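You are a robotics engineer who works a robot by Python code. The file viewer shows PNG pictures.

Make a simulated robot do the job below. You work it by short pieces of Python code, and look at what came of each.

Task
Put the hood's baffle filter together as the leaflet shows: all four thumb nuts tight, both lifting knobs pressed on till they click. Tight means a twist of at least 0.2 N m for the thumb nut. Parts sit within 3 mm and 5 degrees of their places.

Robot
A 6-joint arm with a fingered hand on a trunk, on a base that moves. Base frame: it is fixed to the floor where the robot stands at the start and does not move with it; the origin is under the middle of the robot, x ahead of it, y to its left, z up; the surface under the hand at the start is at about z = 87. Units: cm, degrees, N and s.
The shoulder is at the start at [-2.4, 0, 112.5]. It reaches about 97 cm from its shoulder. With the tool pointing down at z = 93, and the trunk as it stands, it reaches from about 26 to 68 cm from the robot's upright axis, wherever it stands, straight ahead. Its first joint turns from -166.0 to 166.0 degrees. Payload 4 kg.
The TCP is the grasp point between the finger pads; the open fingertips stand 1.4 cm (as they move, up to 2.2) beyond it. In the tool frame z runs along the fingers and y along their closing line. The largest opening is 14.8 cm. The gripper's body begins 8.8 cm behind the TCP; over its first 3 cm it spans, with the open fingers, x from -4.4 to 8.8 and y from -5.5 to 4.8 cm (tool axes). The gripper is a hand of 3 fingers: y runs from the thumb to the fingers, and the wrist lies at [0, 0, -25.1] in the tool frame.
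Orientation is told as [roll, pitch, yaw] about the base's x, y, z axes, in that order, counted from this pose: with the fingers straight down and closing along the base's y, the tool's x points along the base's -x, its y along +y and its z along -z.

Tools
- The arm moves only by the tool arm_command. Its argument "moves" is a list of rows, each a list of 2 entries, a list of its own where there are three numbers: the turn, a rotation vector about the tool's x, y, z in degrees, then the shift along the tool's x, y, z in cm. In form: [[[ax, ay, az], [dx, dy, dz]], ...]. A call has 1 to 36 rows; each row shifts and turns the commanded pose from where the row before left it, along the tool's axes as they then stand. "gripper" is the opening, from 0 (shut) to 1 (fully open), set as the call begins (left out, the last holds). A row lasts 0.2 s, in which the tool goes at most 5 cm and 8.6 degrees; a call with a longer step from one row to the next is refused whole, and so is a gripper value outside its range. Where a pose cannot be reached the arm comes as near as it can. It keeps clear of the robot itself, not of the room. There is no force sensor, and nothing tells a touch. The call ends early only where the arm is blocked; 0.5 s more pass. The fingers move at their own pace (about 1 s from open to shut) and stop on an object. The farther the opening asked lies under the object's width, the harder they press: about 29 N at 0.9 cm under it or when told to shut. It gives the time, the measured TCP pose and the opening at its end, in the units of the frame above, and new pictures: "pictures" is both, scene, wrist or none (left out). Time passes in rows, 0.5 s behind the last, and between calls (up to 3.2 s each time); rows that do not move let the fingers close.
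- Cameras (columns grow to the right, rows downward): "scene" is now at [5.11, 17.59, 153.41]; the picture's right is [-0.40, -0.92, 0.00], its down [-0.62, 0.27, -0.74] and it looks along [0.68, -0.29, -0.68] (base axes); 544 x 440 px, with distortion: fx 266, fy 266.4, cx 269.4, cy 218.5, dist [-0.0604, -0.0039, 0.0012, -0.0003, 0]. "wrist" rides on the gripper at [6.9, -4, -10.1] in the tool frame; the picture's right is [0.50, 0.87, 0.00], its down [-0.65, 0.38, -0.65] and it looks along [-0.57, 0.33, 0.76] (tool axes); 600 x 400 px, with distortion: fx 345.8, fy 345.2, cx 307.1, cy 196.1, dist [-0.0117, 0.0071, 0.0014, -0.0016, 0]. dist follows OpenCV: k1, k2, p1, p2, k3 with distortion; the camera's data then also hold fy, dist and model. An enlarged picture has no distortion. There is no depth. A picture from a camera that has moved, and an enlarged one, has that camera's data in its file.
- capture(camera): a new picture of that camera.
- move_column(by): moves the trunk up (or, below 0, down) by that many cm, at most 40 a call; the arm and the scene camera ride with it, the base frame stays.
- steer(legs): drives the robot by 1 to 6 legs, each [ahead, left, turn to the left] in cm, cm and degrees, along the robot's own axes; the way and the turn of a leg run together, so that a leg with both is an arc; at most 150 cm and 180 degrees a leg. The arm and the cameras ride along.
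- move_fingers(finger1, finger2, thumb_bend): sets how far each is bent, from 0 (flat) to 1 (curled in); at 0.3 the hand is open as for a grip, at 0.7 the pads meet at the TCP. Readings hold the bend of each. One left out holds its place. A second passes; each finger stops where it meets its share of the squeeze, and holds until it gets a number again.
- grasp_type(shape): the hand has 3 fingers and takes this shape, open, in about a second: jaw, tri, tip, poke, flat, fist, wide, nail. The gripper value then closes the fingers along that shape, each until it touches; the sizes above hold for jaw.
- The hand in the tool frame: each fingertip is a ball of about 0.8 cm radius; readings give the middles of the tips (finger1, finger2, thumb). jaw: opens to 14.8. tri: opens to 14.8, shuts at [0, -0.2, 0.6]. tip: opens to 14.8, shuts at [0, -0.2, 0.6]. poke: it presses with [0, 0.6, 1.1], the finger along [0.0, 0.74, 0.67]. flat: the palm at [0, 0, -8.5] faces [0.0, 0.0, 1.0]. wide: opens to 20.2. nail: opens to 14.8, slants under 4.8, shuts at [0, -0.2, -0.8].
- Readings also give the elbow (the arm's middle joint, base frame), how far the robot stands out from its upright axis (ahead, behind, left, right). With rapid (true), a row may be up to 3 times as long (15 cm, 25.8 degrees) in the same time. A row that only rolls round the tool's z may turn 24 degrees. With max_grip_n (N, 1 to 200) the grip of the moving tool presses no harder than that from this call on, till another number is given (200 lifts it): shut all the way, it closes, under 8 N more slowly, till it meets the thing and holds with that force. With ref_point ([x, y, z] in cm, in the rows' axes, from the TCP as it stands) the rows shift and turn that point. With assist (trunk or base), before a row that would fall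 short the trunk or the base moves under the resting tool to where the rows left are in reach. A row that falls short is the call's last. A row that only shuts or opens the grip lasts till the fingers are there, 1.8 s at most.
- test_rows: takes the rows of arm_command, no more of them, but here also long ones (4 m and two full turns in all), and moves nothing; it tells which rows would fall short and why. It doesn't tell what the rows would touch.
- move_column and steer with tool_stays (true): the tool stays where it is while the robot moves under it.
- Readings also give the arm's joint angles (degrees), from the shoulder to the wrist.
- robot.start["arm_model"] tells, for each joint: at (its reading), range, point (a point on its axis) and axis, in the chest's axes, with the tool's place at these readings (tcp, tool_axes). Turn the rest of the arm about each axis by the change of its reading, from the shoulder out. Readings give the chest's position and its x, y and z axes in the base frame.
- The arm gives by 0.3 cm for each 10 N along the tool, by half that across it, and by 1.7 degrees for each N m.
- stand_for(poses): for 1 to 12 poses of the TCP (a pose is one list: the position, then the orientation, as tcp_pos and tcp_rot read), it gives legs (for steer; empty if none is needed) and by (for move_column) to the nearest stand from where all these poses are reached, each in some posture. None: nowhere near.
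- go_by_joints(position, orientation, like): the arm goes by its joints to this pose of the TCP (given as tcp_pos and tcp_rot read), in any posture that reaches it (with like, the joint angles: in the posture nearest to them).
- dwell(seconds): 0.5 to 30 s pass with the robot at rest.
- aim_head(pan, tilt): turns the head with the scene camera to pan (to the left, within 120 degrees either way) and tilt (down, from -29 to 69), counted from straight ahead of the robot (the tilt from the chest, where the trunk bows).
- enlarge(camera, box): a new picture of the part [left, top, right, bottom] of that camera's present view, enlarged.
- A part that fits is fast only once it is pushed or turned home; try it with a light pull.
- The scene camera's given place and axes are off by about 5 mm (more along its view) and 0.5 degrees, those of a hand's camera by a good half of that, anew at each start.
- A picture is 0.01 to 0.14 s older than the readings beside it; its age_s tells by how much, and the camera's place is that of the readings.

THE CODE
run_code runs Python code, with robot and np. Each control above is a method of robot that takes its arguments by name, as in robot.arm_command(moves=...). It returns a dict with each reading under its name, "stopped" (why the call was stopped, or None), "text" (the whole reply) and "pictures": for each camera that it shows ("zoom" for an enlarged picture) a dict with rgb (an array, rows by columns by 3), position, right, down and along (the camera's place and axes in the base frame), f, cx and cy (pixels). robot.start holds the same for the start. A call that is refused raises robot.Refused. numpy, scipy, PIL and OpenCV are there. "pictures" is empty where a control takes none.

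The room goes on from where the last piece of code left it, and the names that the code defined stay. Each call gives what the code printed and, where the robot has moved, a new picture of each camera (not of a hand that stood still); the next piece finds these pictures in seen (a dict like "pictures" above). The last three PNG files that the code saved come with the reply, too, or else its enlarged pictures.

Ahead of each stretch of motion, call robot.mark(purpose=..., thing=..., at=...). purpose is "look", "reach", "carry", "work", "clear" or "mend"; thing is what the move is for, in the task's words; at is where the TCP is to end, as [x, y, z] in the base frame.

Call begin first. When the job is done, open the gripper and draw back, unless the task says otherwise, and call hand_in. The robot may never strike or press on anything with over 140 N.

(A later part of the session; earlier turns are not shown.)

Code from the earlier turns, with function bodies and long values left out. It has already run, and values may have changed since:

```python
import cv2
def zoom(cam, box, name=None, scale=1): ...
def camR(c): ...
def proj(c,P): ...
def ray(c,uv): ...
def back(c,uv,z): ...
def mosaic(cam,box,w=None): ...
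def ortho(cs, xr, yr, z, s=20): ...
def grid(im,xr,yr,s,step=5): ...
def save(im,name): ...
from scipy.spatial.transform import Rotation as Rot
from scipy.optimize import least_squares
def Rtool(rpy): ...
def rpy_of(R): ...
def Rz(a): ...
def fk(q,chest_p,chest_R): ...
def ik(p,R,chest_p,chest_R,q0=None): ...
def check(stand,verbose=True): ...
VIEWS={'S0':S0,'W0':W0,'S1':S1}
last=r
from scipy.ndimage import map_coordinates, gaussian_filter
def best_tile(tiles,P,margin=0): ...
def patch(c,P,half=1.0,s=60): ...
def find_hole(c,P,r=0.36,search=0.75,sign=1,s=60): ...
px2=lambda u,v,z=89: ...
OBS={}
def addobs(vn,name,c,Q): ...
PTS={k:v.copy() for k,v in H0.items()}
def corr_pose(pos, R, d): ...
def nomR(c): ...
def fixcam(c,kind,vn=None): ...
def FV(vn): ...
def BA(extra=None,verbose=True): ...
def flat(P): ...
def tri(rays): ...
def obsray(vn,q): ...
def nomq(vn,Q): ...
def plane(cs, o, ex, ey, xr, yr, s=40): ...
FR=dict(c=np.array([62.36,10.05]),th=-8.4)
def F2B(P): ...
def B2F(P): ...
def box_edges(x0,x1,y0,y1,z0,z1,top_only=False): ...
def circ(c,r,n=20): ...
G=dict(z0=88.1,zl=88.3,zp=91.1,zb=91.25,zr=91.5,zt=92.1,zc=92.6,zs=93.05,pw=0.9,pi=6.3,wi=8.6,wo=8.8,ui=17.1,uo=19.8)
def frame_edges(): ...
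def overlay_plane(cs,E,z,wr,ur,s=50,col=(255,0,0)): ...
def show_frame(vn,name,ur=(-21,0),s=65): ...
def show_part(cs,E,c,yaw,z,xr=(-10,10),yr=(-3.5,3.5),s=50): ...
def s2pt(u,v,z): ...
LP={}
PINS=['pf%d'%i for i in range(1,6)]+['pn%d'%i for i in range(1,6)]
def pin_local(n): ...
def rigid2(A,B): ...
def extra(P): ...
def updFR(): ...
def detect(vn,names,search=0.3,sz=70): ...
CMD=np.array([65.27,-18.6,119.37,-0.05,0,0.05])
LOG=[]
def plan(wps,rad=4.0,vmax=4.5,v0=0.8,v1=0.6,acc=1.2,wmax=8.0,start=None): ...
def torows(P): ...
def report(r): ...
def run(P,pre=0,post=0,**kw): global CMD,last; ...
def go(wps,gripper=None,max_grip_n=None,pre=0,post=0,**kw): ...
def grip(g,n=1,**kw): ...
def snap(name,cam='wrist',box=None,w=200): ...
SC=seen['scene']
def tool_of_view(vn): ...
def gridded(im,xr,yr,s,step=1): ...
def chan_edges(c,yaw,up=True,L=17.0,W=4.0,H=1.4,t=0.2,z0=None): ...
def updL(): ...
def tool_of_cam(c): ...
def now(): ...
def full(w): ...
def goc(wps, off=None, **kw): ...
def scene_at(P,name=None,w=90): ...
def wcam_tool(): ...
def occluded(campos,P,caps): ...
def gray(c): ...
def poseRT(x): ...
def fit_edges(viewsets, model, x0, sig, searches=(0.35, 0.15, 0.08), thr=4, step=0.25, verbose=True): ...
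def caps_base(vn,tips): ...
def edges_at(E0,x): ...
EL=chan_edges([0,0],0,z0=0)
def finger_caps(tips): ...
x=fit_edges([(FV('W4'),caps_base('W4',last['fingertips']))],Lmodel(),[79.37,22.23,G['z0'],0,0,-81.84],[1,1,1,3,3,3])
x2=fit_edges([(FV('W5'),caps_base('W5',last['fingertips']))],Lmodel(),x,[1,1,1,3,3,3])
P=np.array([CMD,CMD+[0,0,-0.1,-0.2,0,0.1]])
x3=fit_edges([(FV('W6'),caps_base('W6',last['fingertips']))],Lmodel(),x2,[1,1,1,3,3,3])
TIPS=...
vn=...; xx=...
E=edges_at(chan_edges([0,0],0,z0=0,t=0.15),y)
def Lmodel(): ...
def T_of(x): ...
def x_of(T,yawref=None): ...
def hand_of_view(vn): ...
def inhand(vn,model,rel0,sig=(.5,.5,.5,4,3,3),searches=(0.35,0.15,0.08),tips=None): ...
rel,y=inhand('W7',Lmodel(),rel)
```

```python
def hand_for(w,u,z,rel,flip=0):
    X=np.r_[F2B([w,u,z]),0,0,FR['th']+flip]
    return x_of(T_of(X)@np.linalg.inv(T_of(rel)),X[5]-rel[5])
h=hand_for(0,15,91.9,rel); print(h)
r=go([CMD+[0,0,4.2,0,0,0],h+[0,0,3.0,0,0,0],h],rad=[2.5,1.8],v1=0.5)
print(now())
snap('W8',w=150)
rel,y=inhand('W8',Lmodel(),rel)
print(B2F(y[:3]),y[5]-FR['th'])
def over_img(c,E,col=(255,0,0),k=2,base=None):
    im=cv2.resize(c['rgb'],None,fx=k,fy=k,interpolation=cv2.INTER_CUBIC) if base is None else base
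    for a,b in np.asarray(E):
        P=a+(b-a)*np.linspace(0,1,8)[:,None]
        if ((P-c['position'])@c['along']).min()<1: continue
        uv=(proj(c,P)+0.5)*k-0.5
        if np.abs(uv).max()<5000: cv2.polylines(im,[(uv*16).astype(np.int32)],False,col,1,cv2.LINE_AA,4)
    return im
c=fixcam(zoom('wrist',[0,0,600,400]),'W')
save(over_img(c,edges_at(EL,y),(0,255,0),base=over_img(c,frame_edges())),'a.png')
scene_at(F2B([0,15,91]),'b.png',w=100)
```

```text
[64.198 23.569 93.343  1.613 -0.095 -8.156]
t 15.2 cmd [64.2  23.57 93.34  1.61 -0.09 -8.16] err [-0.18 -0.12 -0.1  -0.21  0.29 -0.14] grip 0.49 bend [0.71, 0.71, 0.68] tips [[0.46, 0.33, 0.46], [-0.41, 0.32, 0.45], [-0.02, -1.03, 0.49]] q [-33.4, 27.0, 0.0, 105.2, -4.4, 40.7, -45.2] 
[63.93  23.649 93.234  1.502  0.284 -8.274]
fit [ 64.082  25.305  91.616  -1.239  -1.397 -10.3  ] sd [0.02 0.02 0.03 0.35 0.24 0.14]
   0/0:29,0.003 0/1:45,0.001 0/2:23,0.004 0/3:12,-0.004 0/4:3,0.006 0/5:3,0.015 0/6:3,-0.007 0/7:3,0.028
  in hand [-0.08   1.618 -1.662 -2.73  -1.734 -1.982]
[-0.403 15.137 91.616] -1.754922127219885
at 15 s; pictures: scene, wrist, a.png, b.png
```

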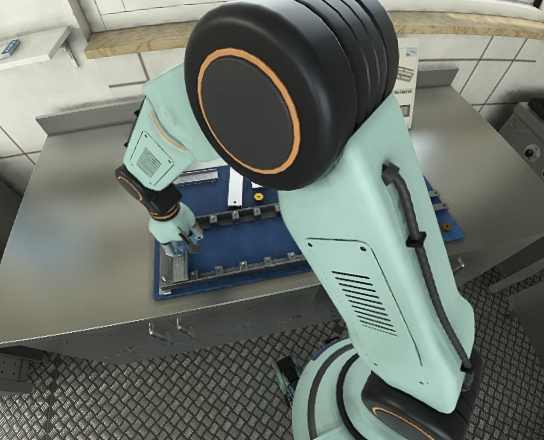

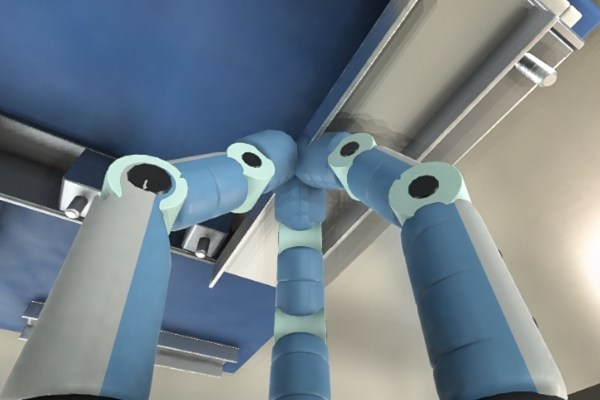

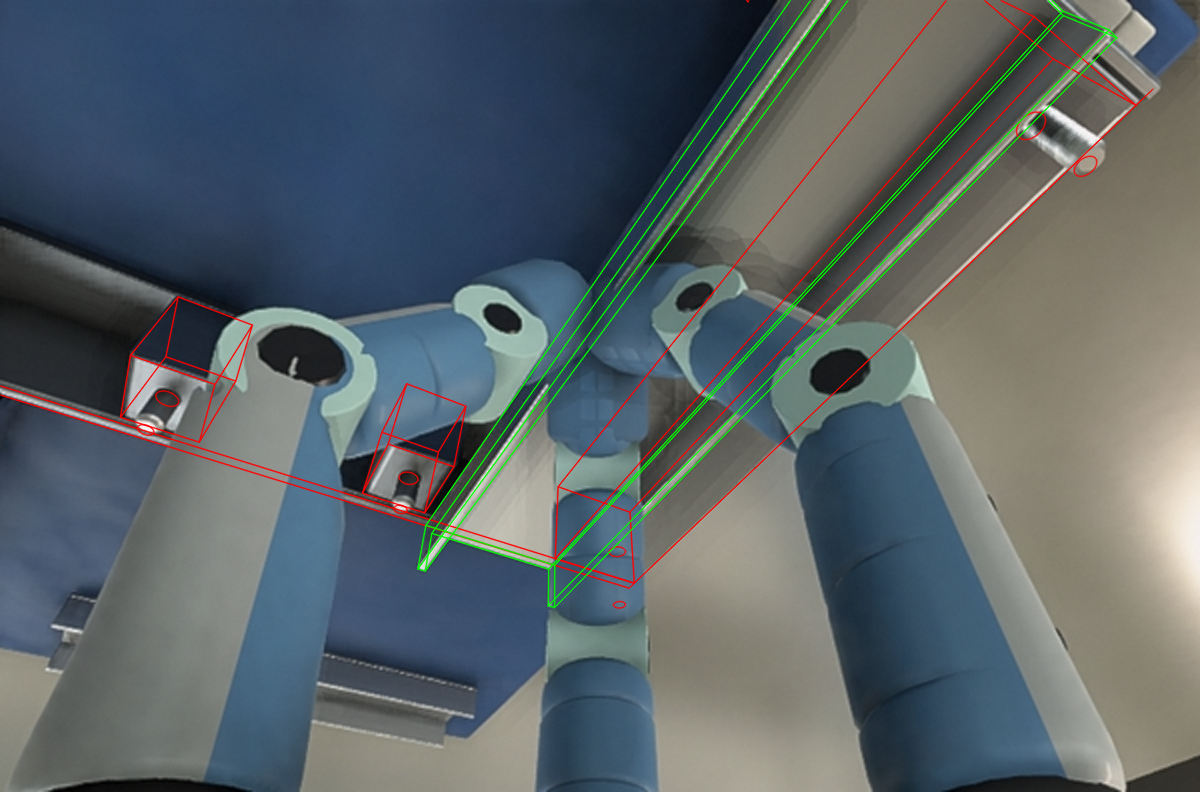

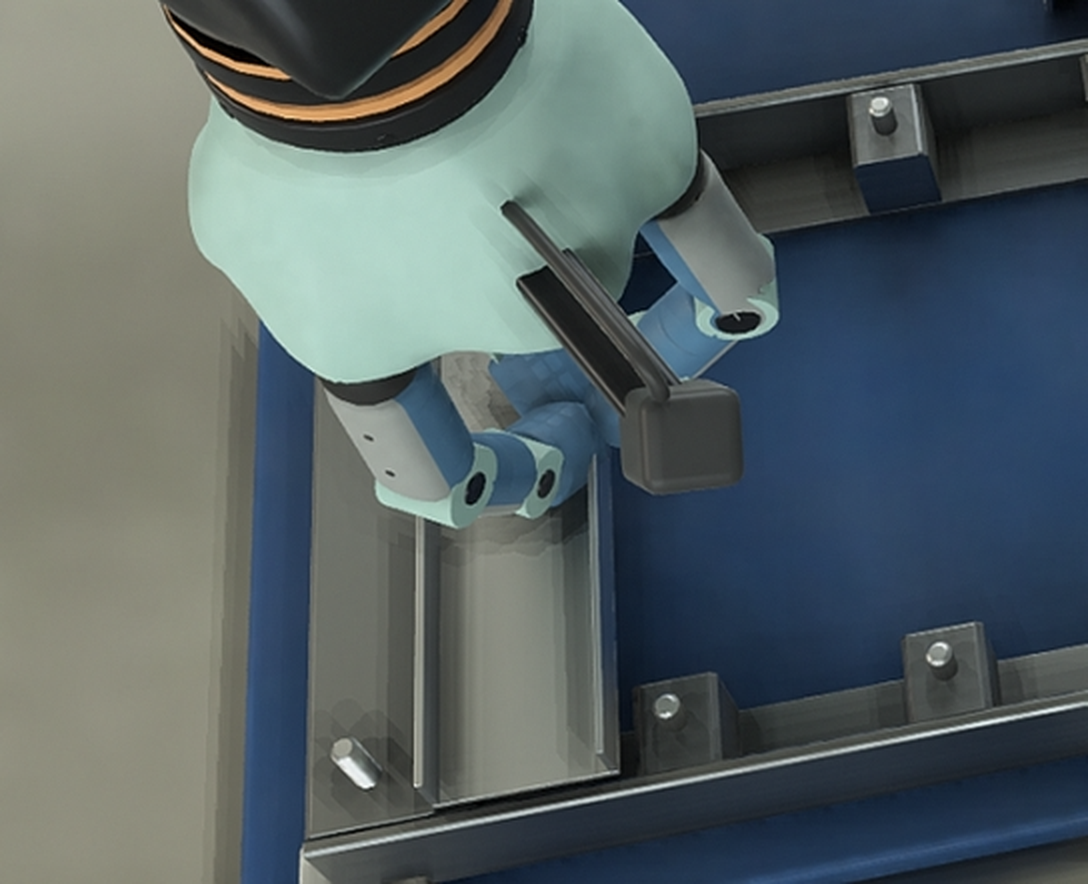

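```python
G.update(zl=88.62,zp=91.05,zb=91.25,zr=91.25,zt=92.12,zc=92.62,zs=93.2,pi=6.4,wi=8.6,wo=9.0,ui=17.12,uo=20.1,pw=0.88)
def scene_tiles(P,half=(50,40)):
    p=proj(SC,P)[0]; return mosaic('scene',[p[0]-half[0],p[1]-half[1],p[0]+half[0],p[1]+half[1]])
VIEWS['S8']=scene_tiles(F2B([-2,9,91]),(60,36))
v=detect('S8',PINS,sz=100)
for n in PINS:
    if ('S8',n) in OBS:
        p,d=obsray('S8',OBS[('S8',n)]); Q=p+d*(PTS[n][2]-p[2])/d[2]; print(n,(B2F(Q)-B2F(PTS[n])).round(3))
E=np.vstack([frame_edges(),edges_at(EL,y)])
save(np.vstack([overlay_plane(FV('S8'),E,91.2,(-10,-2),(4,21),75)]),'a.png')
save(np.vstack([overlay_plane(FV('W8'),E,91.2,(5,13),(4,21),75),overlay_plane(FV('W8'),E,91.2,(-10,-5),(4+5,21+5),75)]),'b.png')
```

```text
pf2 [0.015 0.003 0.   ]
pn1 [ 0.011 -0.014  0.   ]
pn2 [0.004 0.    0.   ]
pn3 [-0.    -0.012  0.   ]
at 15 s; pictures: a.png, b.png
```

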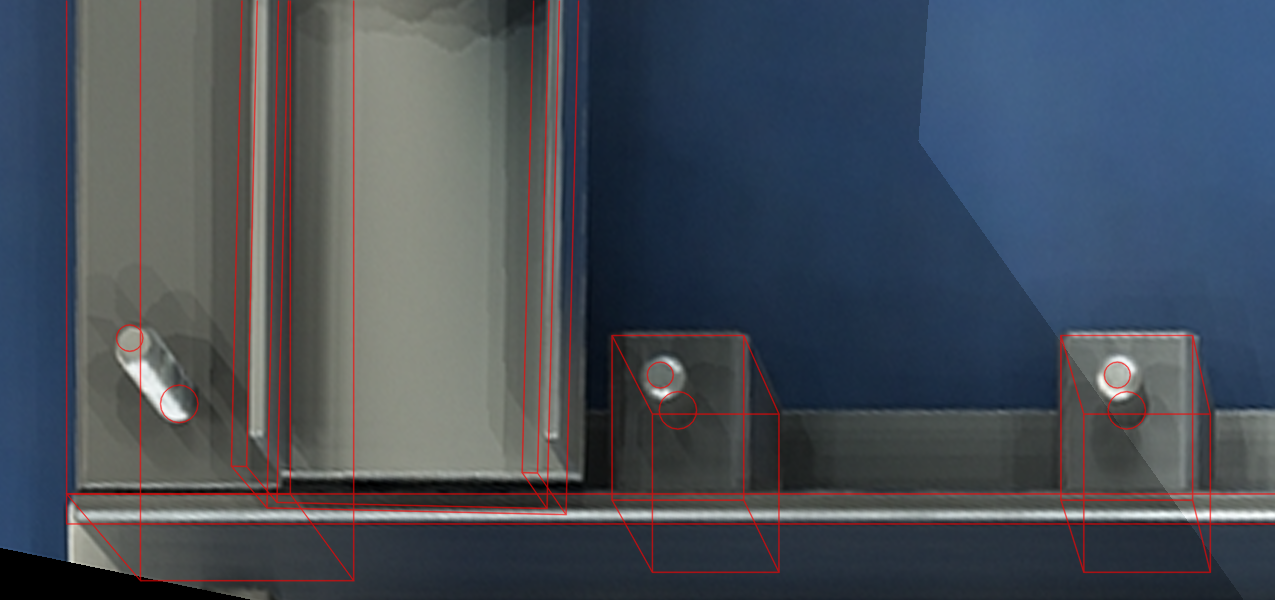

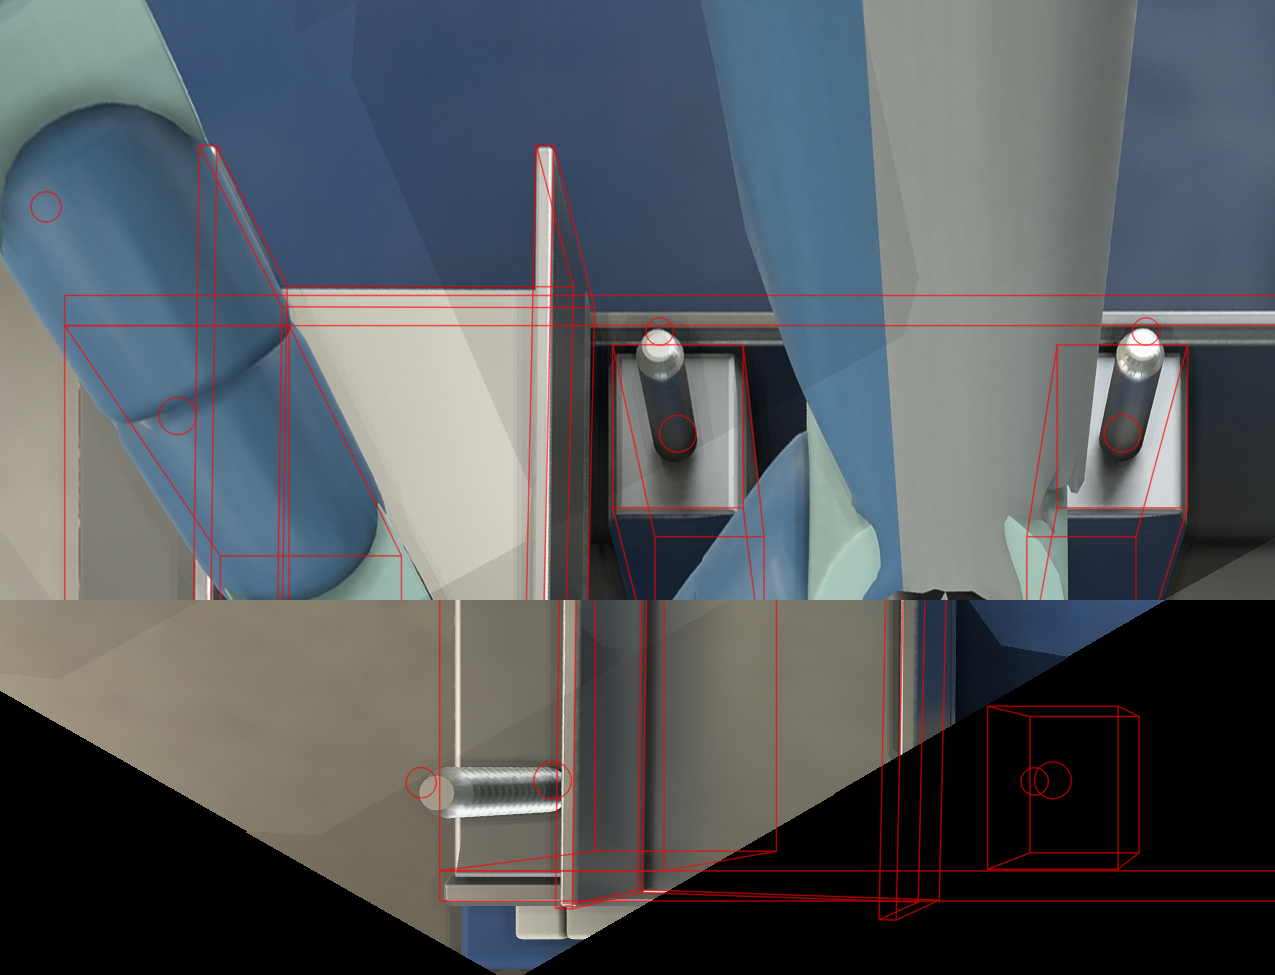

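```python
rel7=np.array([0.039,1.521,-1.487,-1.614,0.084,-0.392])
rel,y=inhand('W8',Lmodel(),rel7,sig=(.2,.2,.2,2,1,1),searches=(0.12,0.07,0.05))
print(B2F(y[:3]),y[5]-FR['th'])
def Lmodel_scene():
    return [((-8.4,2,1.38),(-2.5,2,1.38),(0,-1,0),1),((-8.4,1.8,1.38),(-2.5,1.8,1.38),(0,1,0),1),((-8.4,-2,1.38),(-2.5,-2,1.38),(0,1,0),1),((-8.4,-1.8,1.38),(-2.5,-1.8,1.38),(0,-1,0),1),
            ((-8.5,-1.7,.17),(-8.5,1.7,.17),(1,0,0),1),((-8.5,-1.95,1.38),(-8.5,-1.85,1.38),(1,0,0),1),((-8.5,1.85,1.38),(-8.5,1.95,1.38),(1,0,0),1)]
ys=fit_edges([(FV('S8'),None)],Lmodel_scene(),y,[.5,.5,.02,.05,.05,.15],searches=(0.2,0.1,0.08),thr=2)
print(B2F(ys[:3]),ys[5]-FR['th'])
save(np.vstack([overlay_plane(FV('S8'),np.vstack([frame_edges(),edges_at(EL,ys)]),91.2,(-10,-2),(8,21),100)]),'a.png')
save(show_part(FV('W8'),edges_at(EL,y),y[:2],y[5],y[2]+1.4,s=75,xr=(-9,9),yr=(-3.4,2.8)),'b.png')
```

```text
fit [64.151 25.189 91.776 -0.24   0.204 -8.934] sd [0.02 0.02 0.02 0.3  0.17 0.1 ]
   0/0:29,0.002 0/1:49,0.000 0/2:29,0.002 0/3:12,0.001 0/4:3,-0.002 0/5:2,0.003 0/6:3,-0.001 0/7:3,0.030
  in hand [ 0.004  1.517 -1.499 -1.739 -0.097 -0.658]
[-0.318 15.033 91.776] -0.3885692223682451
fit [64.259 25.137 91.778 -0.237  0.21  -8.986] sd [0.01 0.01 0.02 0.05 0.05 0.09]
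   0/0:23,-0.003 0/1:23,-0.007 0/2:23,0.002 0/3:23,-0.003 0/4:13,0.005 0/5:3,-0.017 0/6:3,-0.016
[-0.203 14.997 91.778] -0.4399780902145718
at 15 s; pictures: a.png, b.png
```

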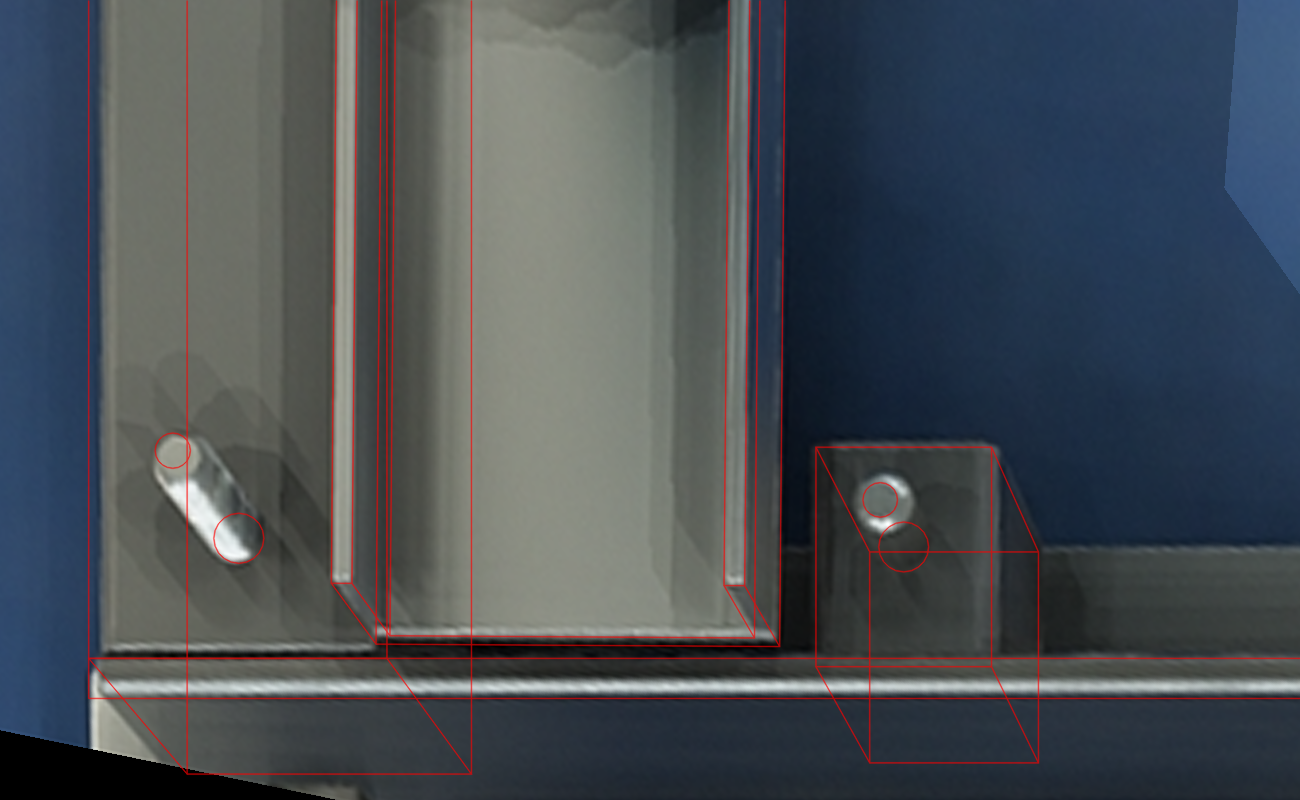

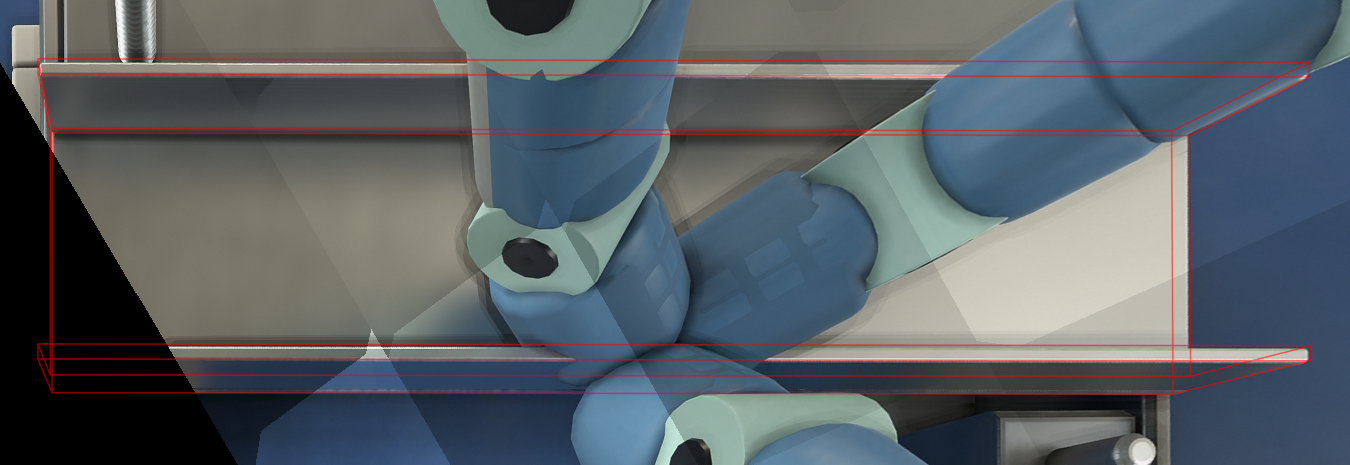

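```python
def shift_part(cur,tgt):
    # new command that takes the held part from true pose cur to tgt (both base frame)
    D=T_of(tgt)@np.linalg.inv(T_of(cur)); return x_of(D@T_of(CMD),CMD[5])
def partF(w,u,z,flip=0): return np.r_[F2B([w,u,z]),0,0,FR['th']+flip]
def inF(x): return np.r_[B2F(x[:3]),x[3:5],(x[5]-FR['th']+90)%180-90]
NV=[8]
def measureL(u,scene=True):
    global rel
    NV[0]+=1; w='W%d'%NV[0]; s='S%d'%NV[0]
    snap(w,w=150); rel,y=inhand(w,Lmodel(),rel,sig=(.2,.2,.2,2,1,1),searches=(0.12,0.07,0.05))
    y2=x_of(T_of(np.r_[last['tcp_pos'],last['tcp_rot']])@T_of(rel),y[5]); ym=(y+y2)/2
    print('wrist',inF(y).round(2),'tcp',inF(y2).round(2))
    if not scene: return ym
    VIEWS[s]=scene_tiles(F2B([-4,u,91]),(44,30)); detect(s,PINS); dd=[]
    for n in PINS:
        if (s,n) in OBS:
            p,d=obsray(s,OBS[(s,n)]); dd.append(p+d*(PTS[n][2]-p[2])/d[2]-PTS[n])
    dd=np.median(dd,0) if dd else np.zeros(3)
    ys=fit_edges([(FV(s),None)],Lmodel_scene(),ym,[.5,.5,.01,.03,.03,.12],searches=(0.2,0.1,0.08),thr=2)
    save(overlay_plane(FV(s),np.vstack([frame_edges(),edges_at(EL,ys)]),91.2,(-10,-2),(u-6,u+6),90),'a.png')
    ys[:3]-=dd; print('scene',inF(ys).round(2),'pin shift',dd.round(2)); return ys
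h=shift_part(ys,partF(0,15,91.45)); print(h-CMD)
r=go([h],vmax=0.3,v0=0.3,v1=0.2)
ys=measureL(15)
```

```text
[ 0.206 -0.033 -0.334  0.234 -0.213  0.439]
t 15.9 cmd [64.4  23.54 93.01  1.85 -0.31 -7.72] err [-0.04 -0.09  0.07  0.05 -0.09  0.12] grip 0.49 bend [0.71, 0.71, 0.68] tips [[0.46, 0.33, 0.46], [-0.41, 0.32, 0.45], [-0.02, -1.03, 0.49]] q [-33.3, 27.2, 0.0, 105.4, -4.6, 39.6, -45.6] 
fit [64.513 25.002 91.559  0.137 -0.369 -8.427] sd [0.01 0.02 0.02 0.3  0.17 0.1 ]
   0/0:29,0.002 0/1:49,-0.000 0/2:29,0.002 0/3:12,0.000 0/4:3,-0.001 0/5:2,0.004 0/6:3,0.002 0/7:3,0.001
  in hand [ 0.004  1.518 -1.502 -1.721 -0.096 -0.655]
wrist [ 0.07 14.9  91.56  0.14 -0.37  0.12] tcp [ 0.14 14.91 91.63  0.18 -0.47  0.29]
fit [64.499 25.172 91.594  0.161 -0.419 -8.427] sd [0.01 0.01 0.01 0.03 0.03 0.08]
   0/0:23,-0.003 0/1:23,-0.007 0/2:23,-0.002 0/3:23,-0.004 0/4:13,0.003 0/5:3,-0.005 0/6:3,-0.019
scene [ 0.02 15.09 91.59  0.16 -0.42  0.12] pin shift [ 0.   -0.02  0.  ]
at 16 s; pictures: scene, wrist, a.png
```

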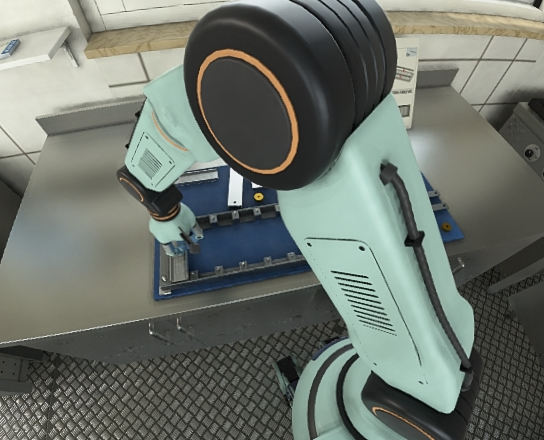

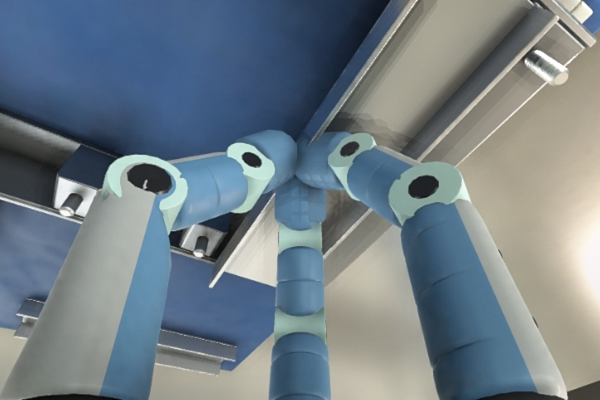

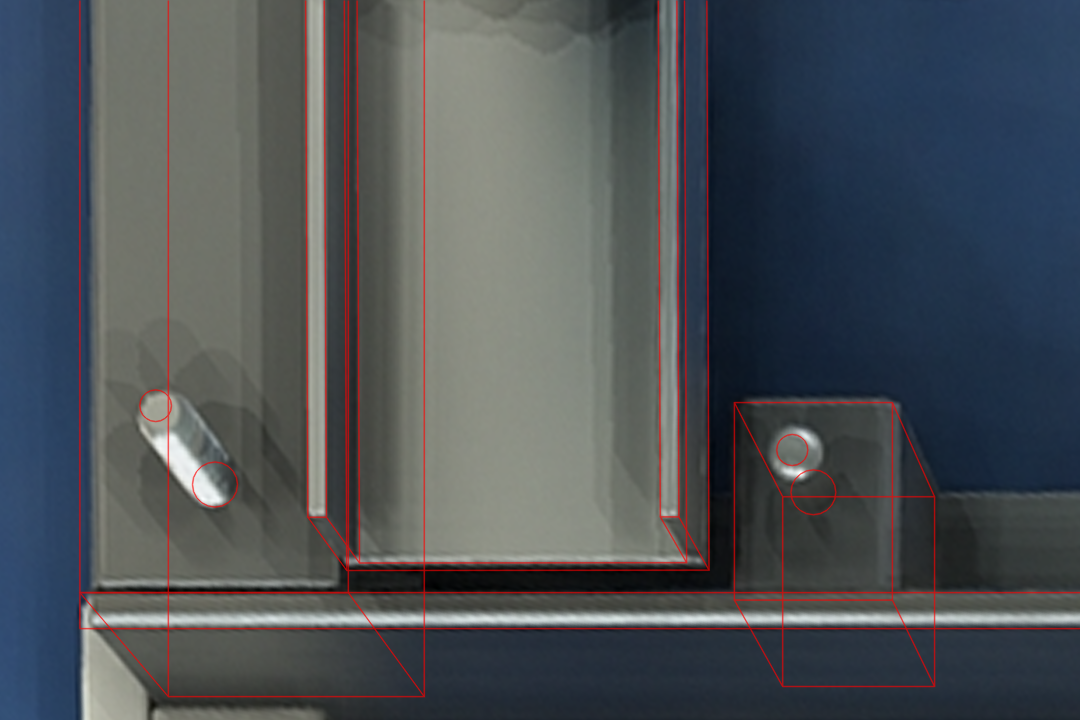

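```python
r=go([CMD+np.r_[Rz(FR['th'])@[-0.02,-0.06,-0.25],0,0.1,-0.05],CMD+np.r_[Rz(FR['th'])@[-0.02,-0.06,-1.0],0,0.1,-0.05]],vmax=0.3,v0=0.25,v1=0.2,rad=0.1)
ys=measureL(15)
```

```text
t 16.9 cmd [64.38 23.48 92.01  1.85 -0.21 -7.77] err [-0.18  0.01  0.03  0.05 -0.19  0.07] grip 0.49 bend [0.71, 0.71, 0.68] tips [[0.46, 0.33, 0.46], [-0.54, 0.2, 0.4], [-0.02, -1.03, 0.49]] q [-33.2, 28.2, 0.0, 105.7, -4.8, 38.3, -45.5] 
fit [64.426 25.124 90.547 -1.226 -0.768 -7.69 ] sd [0.02 0.03 0.04 0.46 0.35 0.18]
   0/0:14,0.000 0/1:42,-0.001 0/2:34,0.003 0/4:1,0.000 0/6:3,-0.006 0/7:3,0.007
  in hand [-0.027  1.558 -1.53  -3.112 -0.451  0.004]
wrist [-0.04 15.01 90.55 -1.23 -0.77  0.86] tcp [-0.06 14.97 90.56 -1.21 -0.85  0.83]
fit [64.269 25.134 90.554 -1.22  -0.811 -7.658] sd [0.01 0.01 0.01 0.03 0.03 0.09]
   0/0:23,-0.007 0/1:23,-0.004 0/2:23,-0.005 0/3:23,-0.000 0/4:13,-0.002 0/5:3,0.029 0/6:3,-0.044
scene [-0.2  15.01 90.55 -1.22 -0.81  0.89] pin shift [ 0.   -0.01  0.  ]
at 17 s; pictures: scene, wrist, a.png
```

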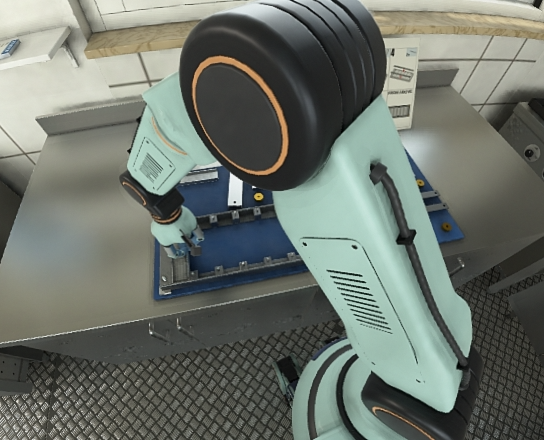

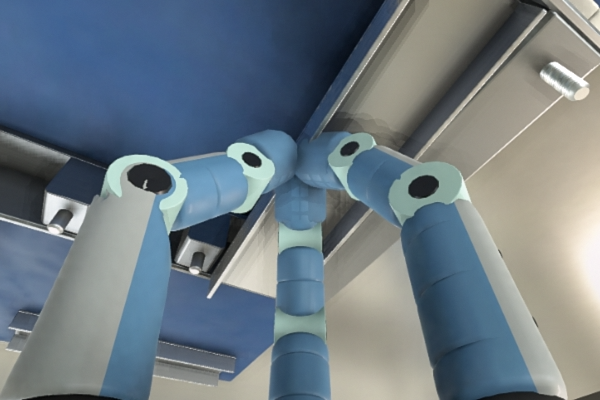

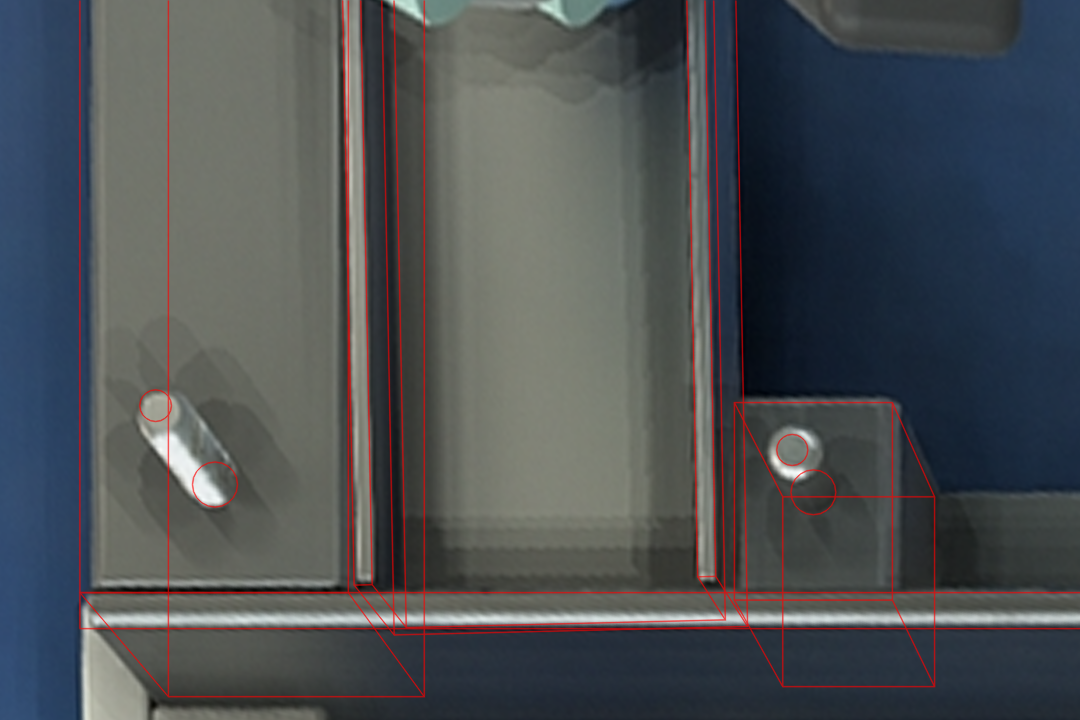

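```python
cur=partF(-0.05,15.0,90.55); cur[3:]+=[-1.2,-0.6,0.75]
h1=shift_part(cur,partF(0,15,90.1)); h2=shift_part(cur,partF(0,15,88.65))
r=go([h1,h2],vmax=0.45,v0=0.25,v1=0.15,rad=0.1)
NV[0]+=1; snap('W%d'%NV[0],w=150); rel,y=inhand('W%d'%NV[0],Lmodel(),rel,sig=(.2,.2,.2,2,1,1),searches=(0.12,0.07,0.05)); print(inF(y))
save(overlay_plane([fixcam(c,'S','S2') for c in scene_tiles(F2B([-4,15,91]),(44,30))],np.vstack([frame_edges(),edges_at(EL,partF(0,15,88.62))]),91.2,(-10,-2),(9,21),90),'a.png')
save(show_part(FV('W%d'%NV[0]),edges_at(EL,y),y[:2],y[5],y[2]+1.4,s=75,xr=(-9,9),yr=(-3.4,2.8)),'b.png')
```

```text
t 18.2 cmd [64.41 23.44 90.07  3.05  0.39 -8.51] err [-0.05 -0.09  0.12 -0.15 -0.29 -0.19] grip 0.52 bend [0.71, 0.71, 0.68] tips [[0.46, 0.33, 0.46], [-0.5, 0.29, 0.35], [0.0, -1.05, 0.43]] q [-32.4, 30.2, 0.0, 106.0, -3.0, 35.8, -46.8] 
fit [64.396 25.112 88.478 -0.525 -1.285 -9.667] sd [0.02 0.03 0.04 0.49 0.31 0.18]
   0/0:31,-0.001 0/1:37,-0.002 0/2:19,0.003 0/3:9,0.001 0/6:3,-0.000 0/7:2,0.002
  in hand [-0.149  1.59  -1.617 -3.305 -1.586 -0.944]
[-0.064 14.992 88.478 -0.525 -1.285 -1.121]
at 18 s; pictures: scene, wrist, a.png, b.png
```

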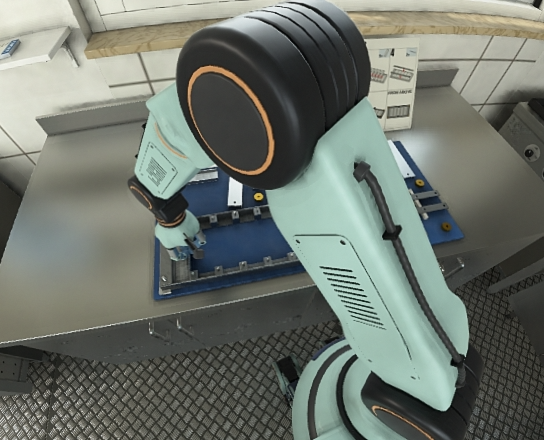

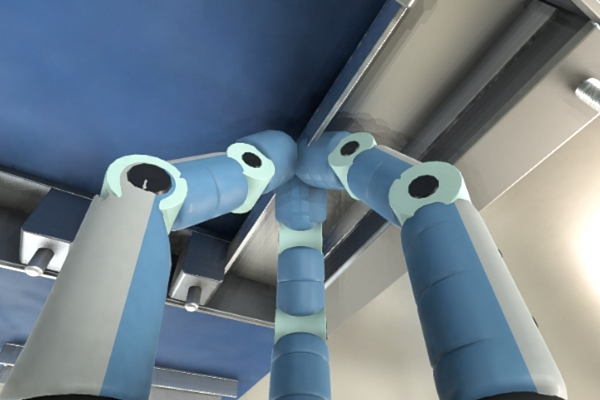

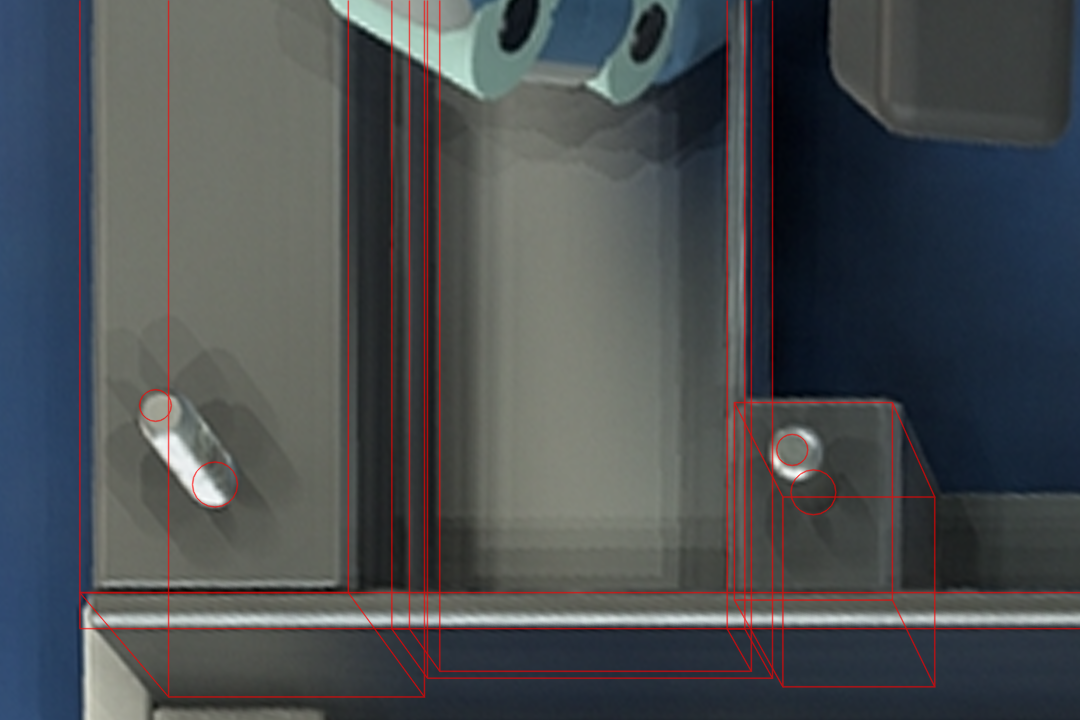

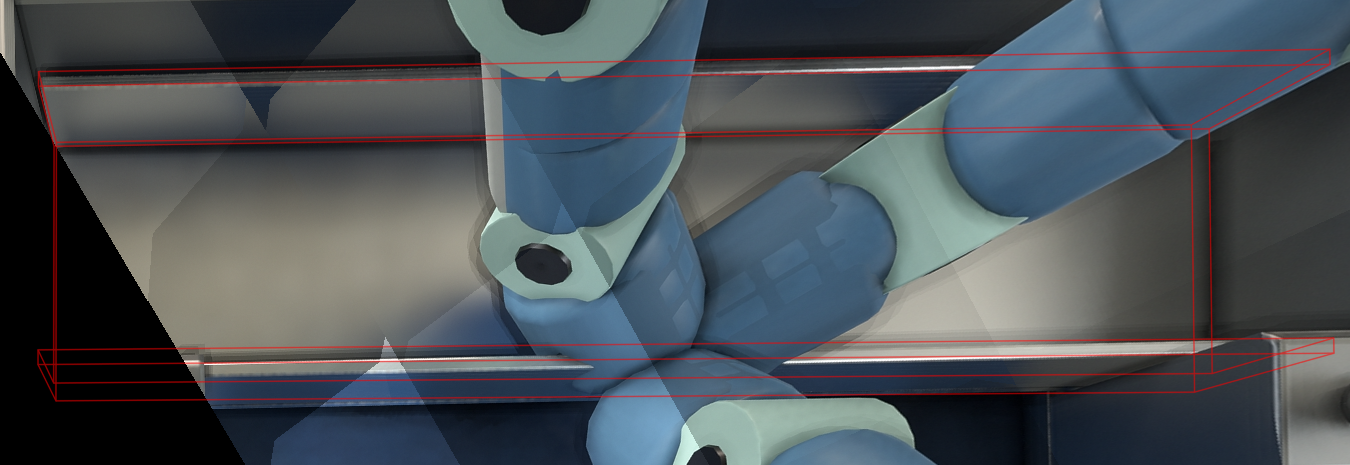

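```python
OFF=np.array([0.12,0.0,-0.04,0.1,-0.05,0.0])   # typical cmd - true
def hand_at(part,rel): return x_of(T_of(part)@np.linalg.inv(T_of(rel)),part[5]-rel[5])
def Lpart(k,yaw=None):
    c,yw=LP[k]; return np.r_[c[:2],G['z0'],0,0,yw if yaw is None else yw+180*round((yaw-yw)/180)]
RELH=np.array([0,1.33,-3.2,0,0,0])
robot.mark(purpose='clear',thing='first lower baffle',at=list(CMD[:3]+[0,0,5]))
part=Lpart('L1',-98); h=hand_at(part,RELH)+OFF; print(h)
r=go([CMD+[0,0,2.2,0,0,0]],gripper=0.2,pre=2,v0=0.4,vmax=1.0,v1=1.0)
save(overlay_plane([fixcam(c,'S','S2') for c in scene_tiles(F2B([-4,15,91]),(44,30))],np.vstack([frame_edges(),edges_at(EL,partF(0,15,88.62))]),91.2,(-10,-2),(9,21),90),'a.png')
robot.mark(purpose='reach',thing='second lower baffle',at=list(h[:3]-[0,0,1.65]))
r=go([CMD+[0,0,5,0,0,0],h+[0,0,4.5,0,0,0],h],rad=[3,3],v0=1.2,v1=0.4)
def hoverfit(part,model,E0,sig=(.3,.3,.1,.15,.15,.5),name='b.png'):
    NV[0]+=1; w='W%d'%NV[0]; snap(w,w=150)
    x=fit_edges([(FV(w),caps_base(w,last['fingertips']))],model,part,sig,searches=(0.25,0.12,0.06))
    rl=x_of(np.linalg.inv(T_of(hand_of_view(w)))@T_of(x)); print('  part-expected',(x-part).round(2),'rel',rl.round(2))
    save(show_part(FV(w),edges_at(E0,x),x[:2],x[5],x[2]+1.4,s=70,xr=(-9.5,9.5),yr=(-3.6,3.2)),name); return rl,x
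rl,x=hoverfit(part,Lmodel(),EL)
```

```text
[ 87.779  18.516  91.484   0.1    -0.05  -99.449]
t 21.4 cmd [64.41 23.44 92.27  3.05  0.39 -8.51] err [-0.21 -0.07  0.02 -0.15 -0.29 -0.09] grip 3.1 bend [0.62, 0.62, 0.61] tips [[1.92, 1.08, 0.49], [-2.04, 1.04, 0.56], [0.07, -2.34, 0.46]] q [-32.5, 27.7, 0.0, 105.9, -2.9, 38.2, -46.8] 
t 25.0 cmd [ 87.78  18.52  91.48   0.1   -0.05 -99.45] err [ 0.02 -0.1  -0.02 -0.4  -0.05  0.35] grip 3.1 bend [0.62, 0.62, 0.61] tips [[1.92, 1.08, 0.49], [-2.04, 1.04, 0.56], [0.07, -2.34, 0.46]] q [-19.3, 57.5, 0.0, 46.0, -2.7, 69.6, 29.4] 
fit [ 89.014  18.304  88.29    0.001   0.005 -98.808] sd [0.01 0.02 0.02 0.14 0.13 0.08]
   0/0:27,0.019 0/1:52,-0.002 0/2:33,0.015 0/3:10,0.002 0/4:1,-0.010 0/6:3,0.001
  part-expected [ 0.04  0.01 -0.03  0.    0.    0.64] rel [ 0.08  1.5  -3.12  0.25  0.01  0.36]
at 25 s; pictures: scene, wrist, a.png, b.png
```

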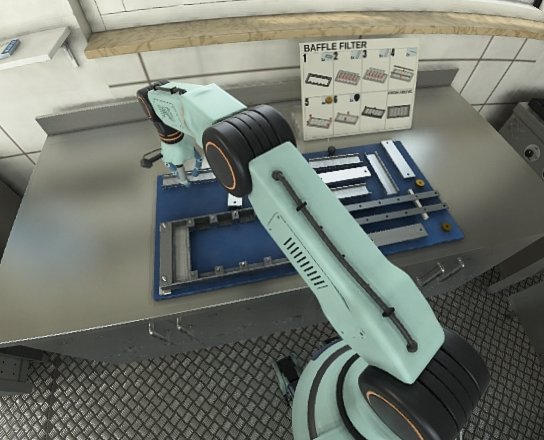

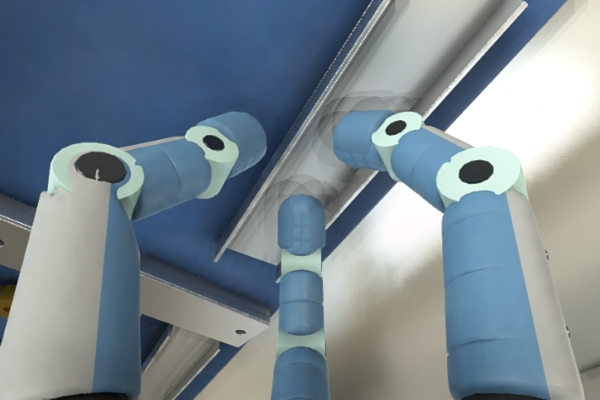

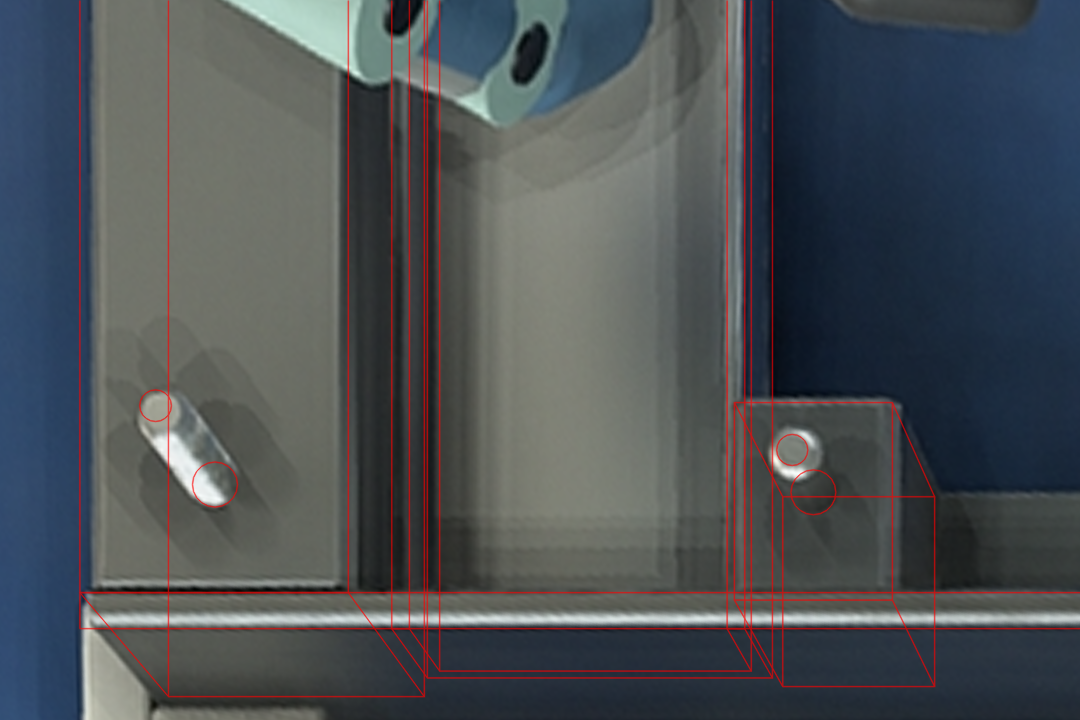

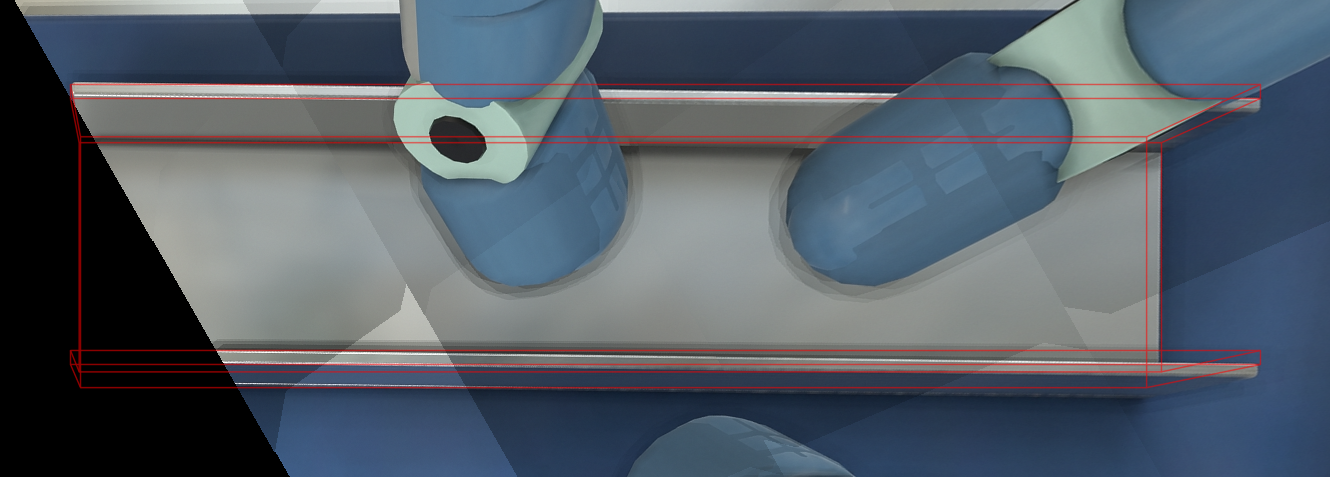

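```python
def chroma(c):
    if 'ch' not in c:
        f=gaussian_filter(c['rgb'].astype(np.float32),(0.8,0.8,0)); c['ch']=300*np.clip((f[...,0]+4)/(f[...,2]+4),0.45,0.9)
    return c['ch']
def fit_edges(viewsets,model,x0,sig,searches=(0.35,0.15,0.08),thr=4,step=0.25,verbose=True):
    # model: (A,B,dirvec,polarity) polarity 1: brighter toward dirvec, 2: less blue toward dirvec, 0: any
    S=[]
    for k,(A,B,D,pol) in enumerate(model):
        A=np.array(A,float);B=np.array(B,float); n=max(3,int(np.linalg.norm(B-A)/step))
        for t in (np.arange(n)+.5)/n: S.append(np.r_[A+(B-A)*t,(B-A)/np.linalg.norm(B-A),D,pol,k])
    S=np.array(S); x=np.array(x0,float); x0=x.copy(); sig=np.array(sig,float)
    for se in searches:
        R,t=poseRT(x); P=S[:,:3]@R.T+t; Tn=S[:,3:6]@R.T; Dn=S[:,6:9]@R.T; M=[]
        for vi,(tiles,caps) in enumerate(viewsets):
            cp=tiles[0]['position']; vis=~occluded(cp,P,caps) if caps else np.ones(len(P),bool)
            UV=np.array([proj(c,P) for c in tiles]); mg=np.array([np.minimum(np.minimum(uv[:,0],c['rgb'].shape[1]-uv[:,0]),np.minimum(uv[:,1],c['rgb'].shape[0]-uv[:,1])) for uv,c in zip(UV,tiles)]); bt=mg.argmax(0)
            for i in np.where(vis&(mg.max(0)>8)&((P-cp)@tiles[0]['along']>1))[0]:
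                c=tiles[bt[i]]; nrm=np.cross(P[i]-cp,Tn[i]); nrm/=np.linalg.norm(nrm); pol=S[i,9]
                if nrm@Dn[i]<0: nrm=-nrm
                o=np.linspace(-se,se,61); prof=0; img=chroma(c) if abs(pol)==2 else gray(c)
                for dt in(-0.08,-0.04,0,0.04,0.08):
                    uv=proj(c,P[i]+Tn[i]*dt*min(1,np.linalg.norm(np.subtract(*model[int(S[i,10])][:2]))/0.4)+o[:,None]*nrm); prof=prof+map_coordinates(img,[uv[:,1],uv[:,0]],order=1,mode='nearest')/5
                px=np.linalg.norm(uv[-1]-uv[0])/60; gr=np.gradient(prof)/px; gr=gr*np.sign(pol) if pol else np.abs(gr)
                j=(gr*(1-0.4*(o/se)**2)).argmax()
                if gr[j]<thr*(2 if abs(pol)==2 else 1) or j<2 or j>58: continue
                lo=j;hi=j
                while lo>0 and gr[lo-1]>0.6*gr[j]: lo-=1
                while hi<60 and gr[hi+1]>0.6*gr[j]: hi+=1
                Q=P[i]+nrm*np.average(o[lo:hi+1],weights=gr[lo:hi+1]); n2=np.cross(Q-cp,Tn[i]); n2/=np.linalg.norm(n2)
                if n2@nrm<0:n2=-n2
                M.append(np.r_[i,n2,n2@cp,vi])
        M=np.array(M); ii=M[:,0].astype(int)
        def res(x):
            R,t=poseRT(x); e=(((S[ii,:3]@R.T+t)*M[:,1:4]).sum(1)-M[:,4])/max(0.015,se/5)
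            return np.r_[np.sign(e)*np.sqrt(np.log1p(e*e))*0.5,(x-x0)/sig]
        s=least_squares(res,x); x=s.x
    R,t=poseRT(x); e=((S[ii,:3]@R.T+t)*M[:,1:4]).sum(1)-M[:,4]
    if verbose:
        print('fit',x.round(2),'sd',np.sqrt(np.diag(np.linalg.inv(s.jac.T@s.jac))).round(2),' '.join('%d:%d,%.2f'%(k,m.sum(),np.median(e[m])) for v in range(len(viewsets)) for k in range(len(model)) for m in[(S[ii,10]==k)&(M[:,5]==v)] if m.any()))
    return x
def Lmodel():
    return [((-8.4,1.96,1.4),(8.4,1.96,1.4),(0,-1,0),2),((-8.4,-2,1.36),(8.4,-2,1.36),(0,1,0),2),
            ((8.48,-1.7,.2),(8.48,1.7,.2),(-1,0,0),2),((8.47,-1.95,1.4),(8.47,-1.85,1.4),(-1,0,0),2),((8.47,1.85,1.4),(8.47,1.95,1.4),(-1,0,0),2),
            ((-8.5,1.87,1.38),(-8.5,1.95,1.38),(1,0,0),2),((-8.5,1.85,.3),(-8.5,1.85,1.2),(1,0,0),2),((-8.5,0.5,.17),(-8.5,1.7,.17),(1,0,0),2)]
for vn,tp in(('W7',4),('W8',5),('W9',6)): inhand(vn,Lmodel(),rel7,sig=(.2,.2,.2,2,1,1),searches=(0.2,0.1,0.05),tips=LOG[tp][1]['fingertips']) if 0 else None
rl,x=hoverfit(part,Lmodel(),EL)
def rel_move(rl,want):
    # command that brings the part's pose in the hand frame from rl to want (the part stands still)
    return x_of(T_of(CMD)@T_of(rl)@np.linalg.inv(T_of(want)),CMD[5])
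RELG=np.array([0,1.35,-1.55,0,0,0])
h=rel_move(rl,RELG); print(h-CMD)
```

```text
fit [ 88.94  18.42  88.39   0.02   0.03 -99.57] sd [0.01 0.04 0.03 0.14 0.13 0.07] 0:33,0.00 1:58,0.00 2:10,-0.00 3:3,0.00 5:1,-0.10
  part-expected [-0.03  0.12  0.07  0.02  0.03 -0.12] rel [-0.02  1.41 -3.02  0.27  0.03 -0.4 ]
[ 0.058  0.02  -1.472  0.27   0.034 -0.403]
at 25 s; pictures: b.png
```

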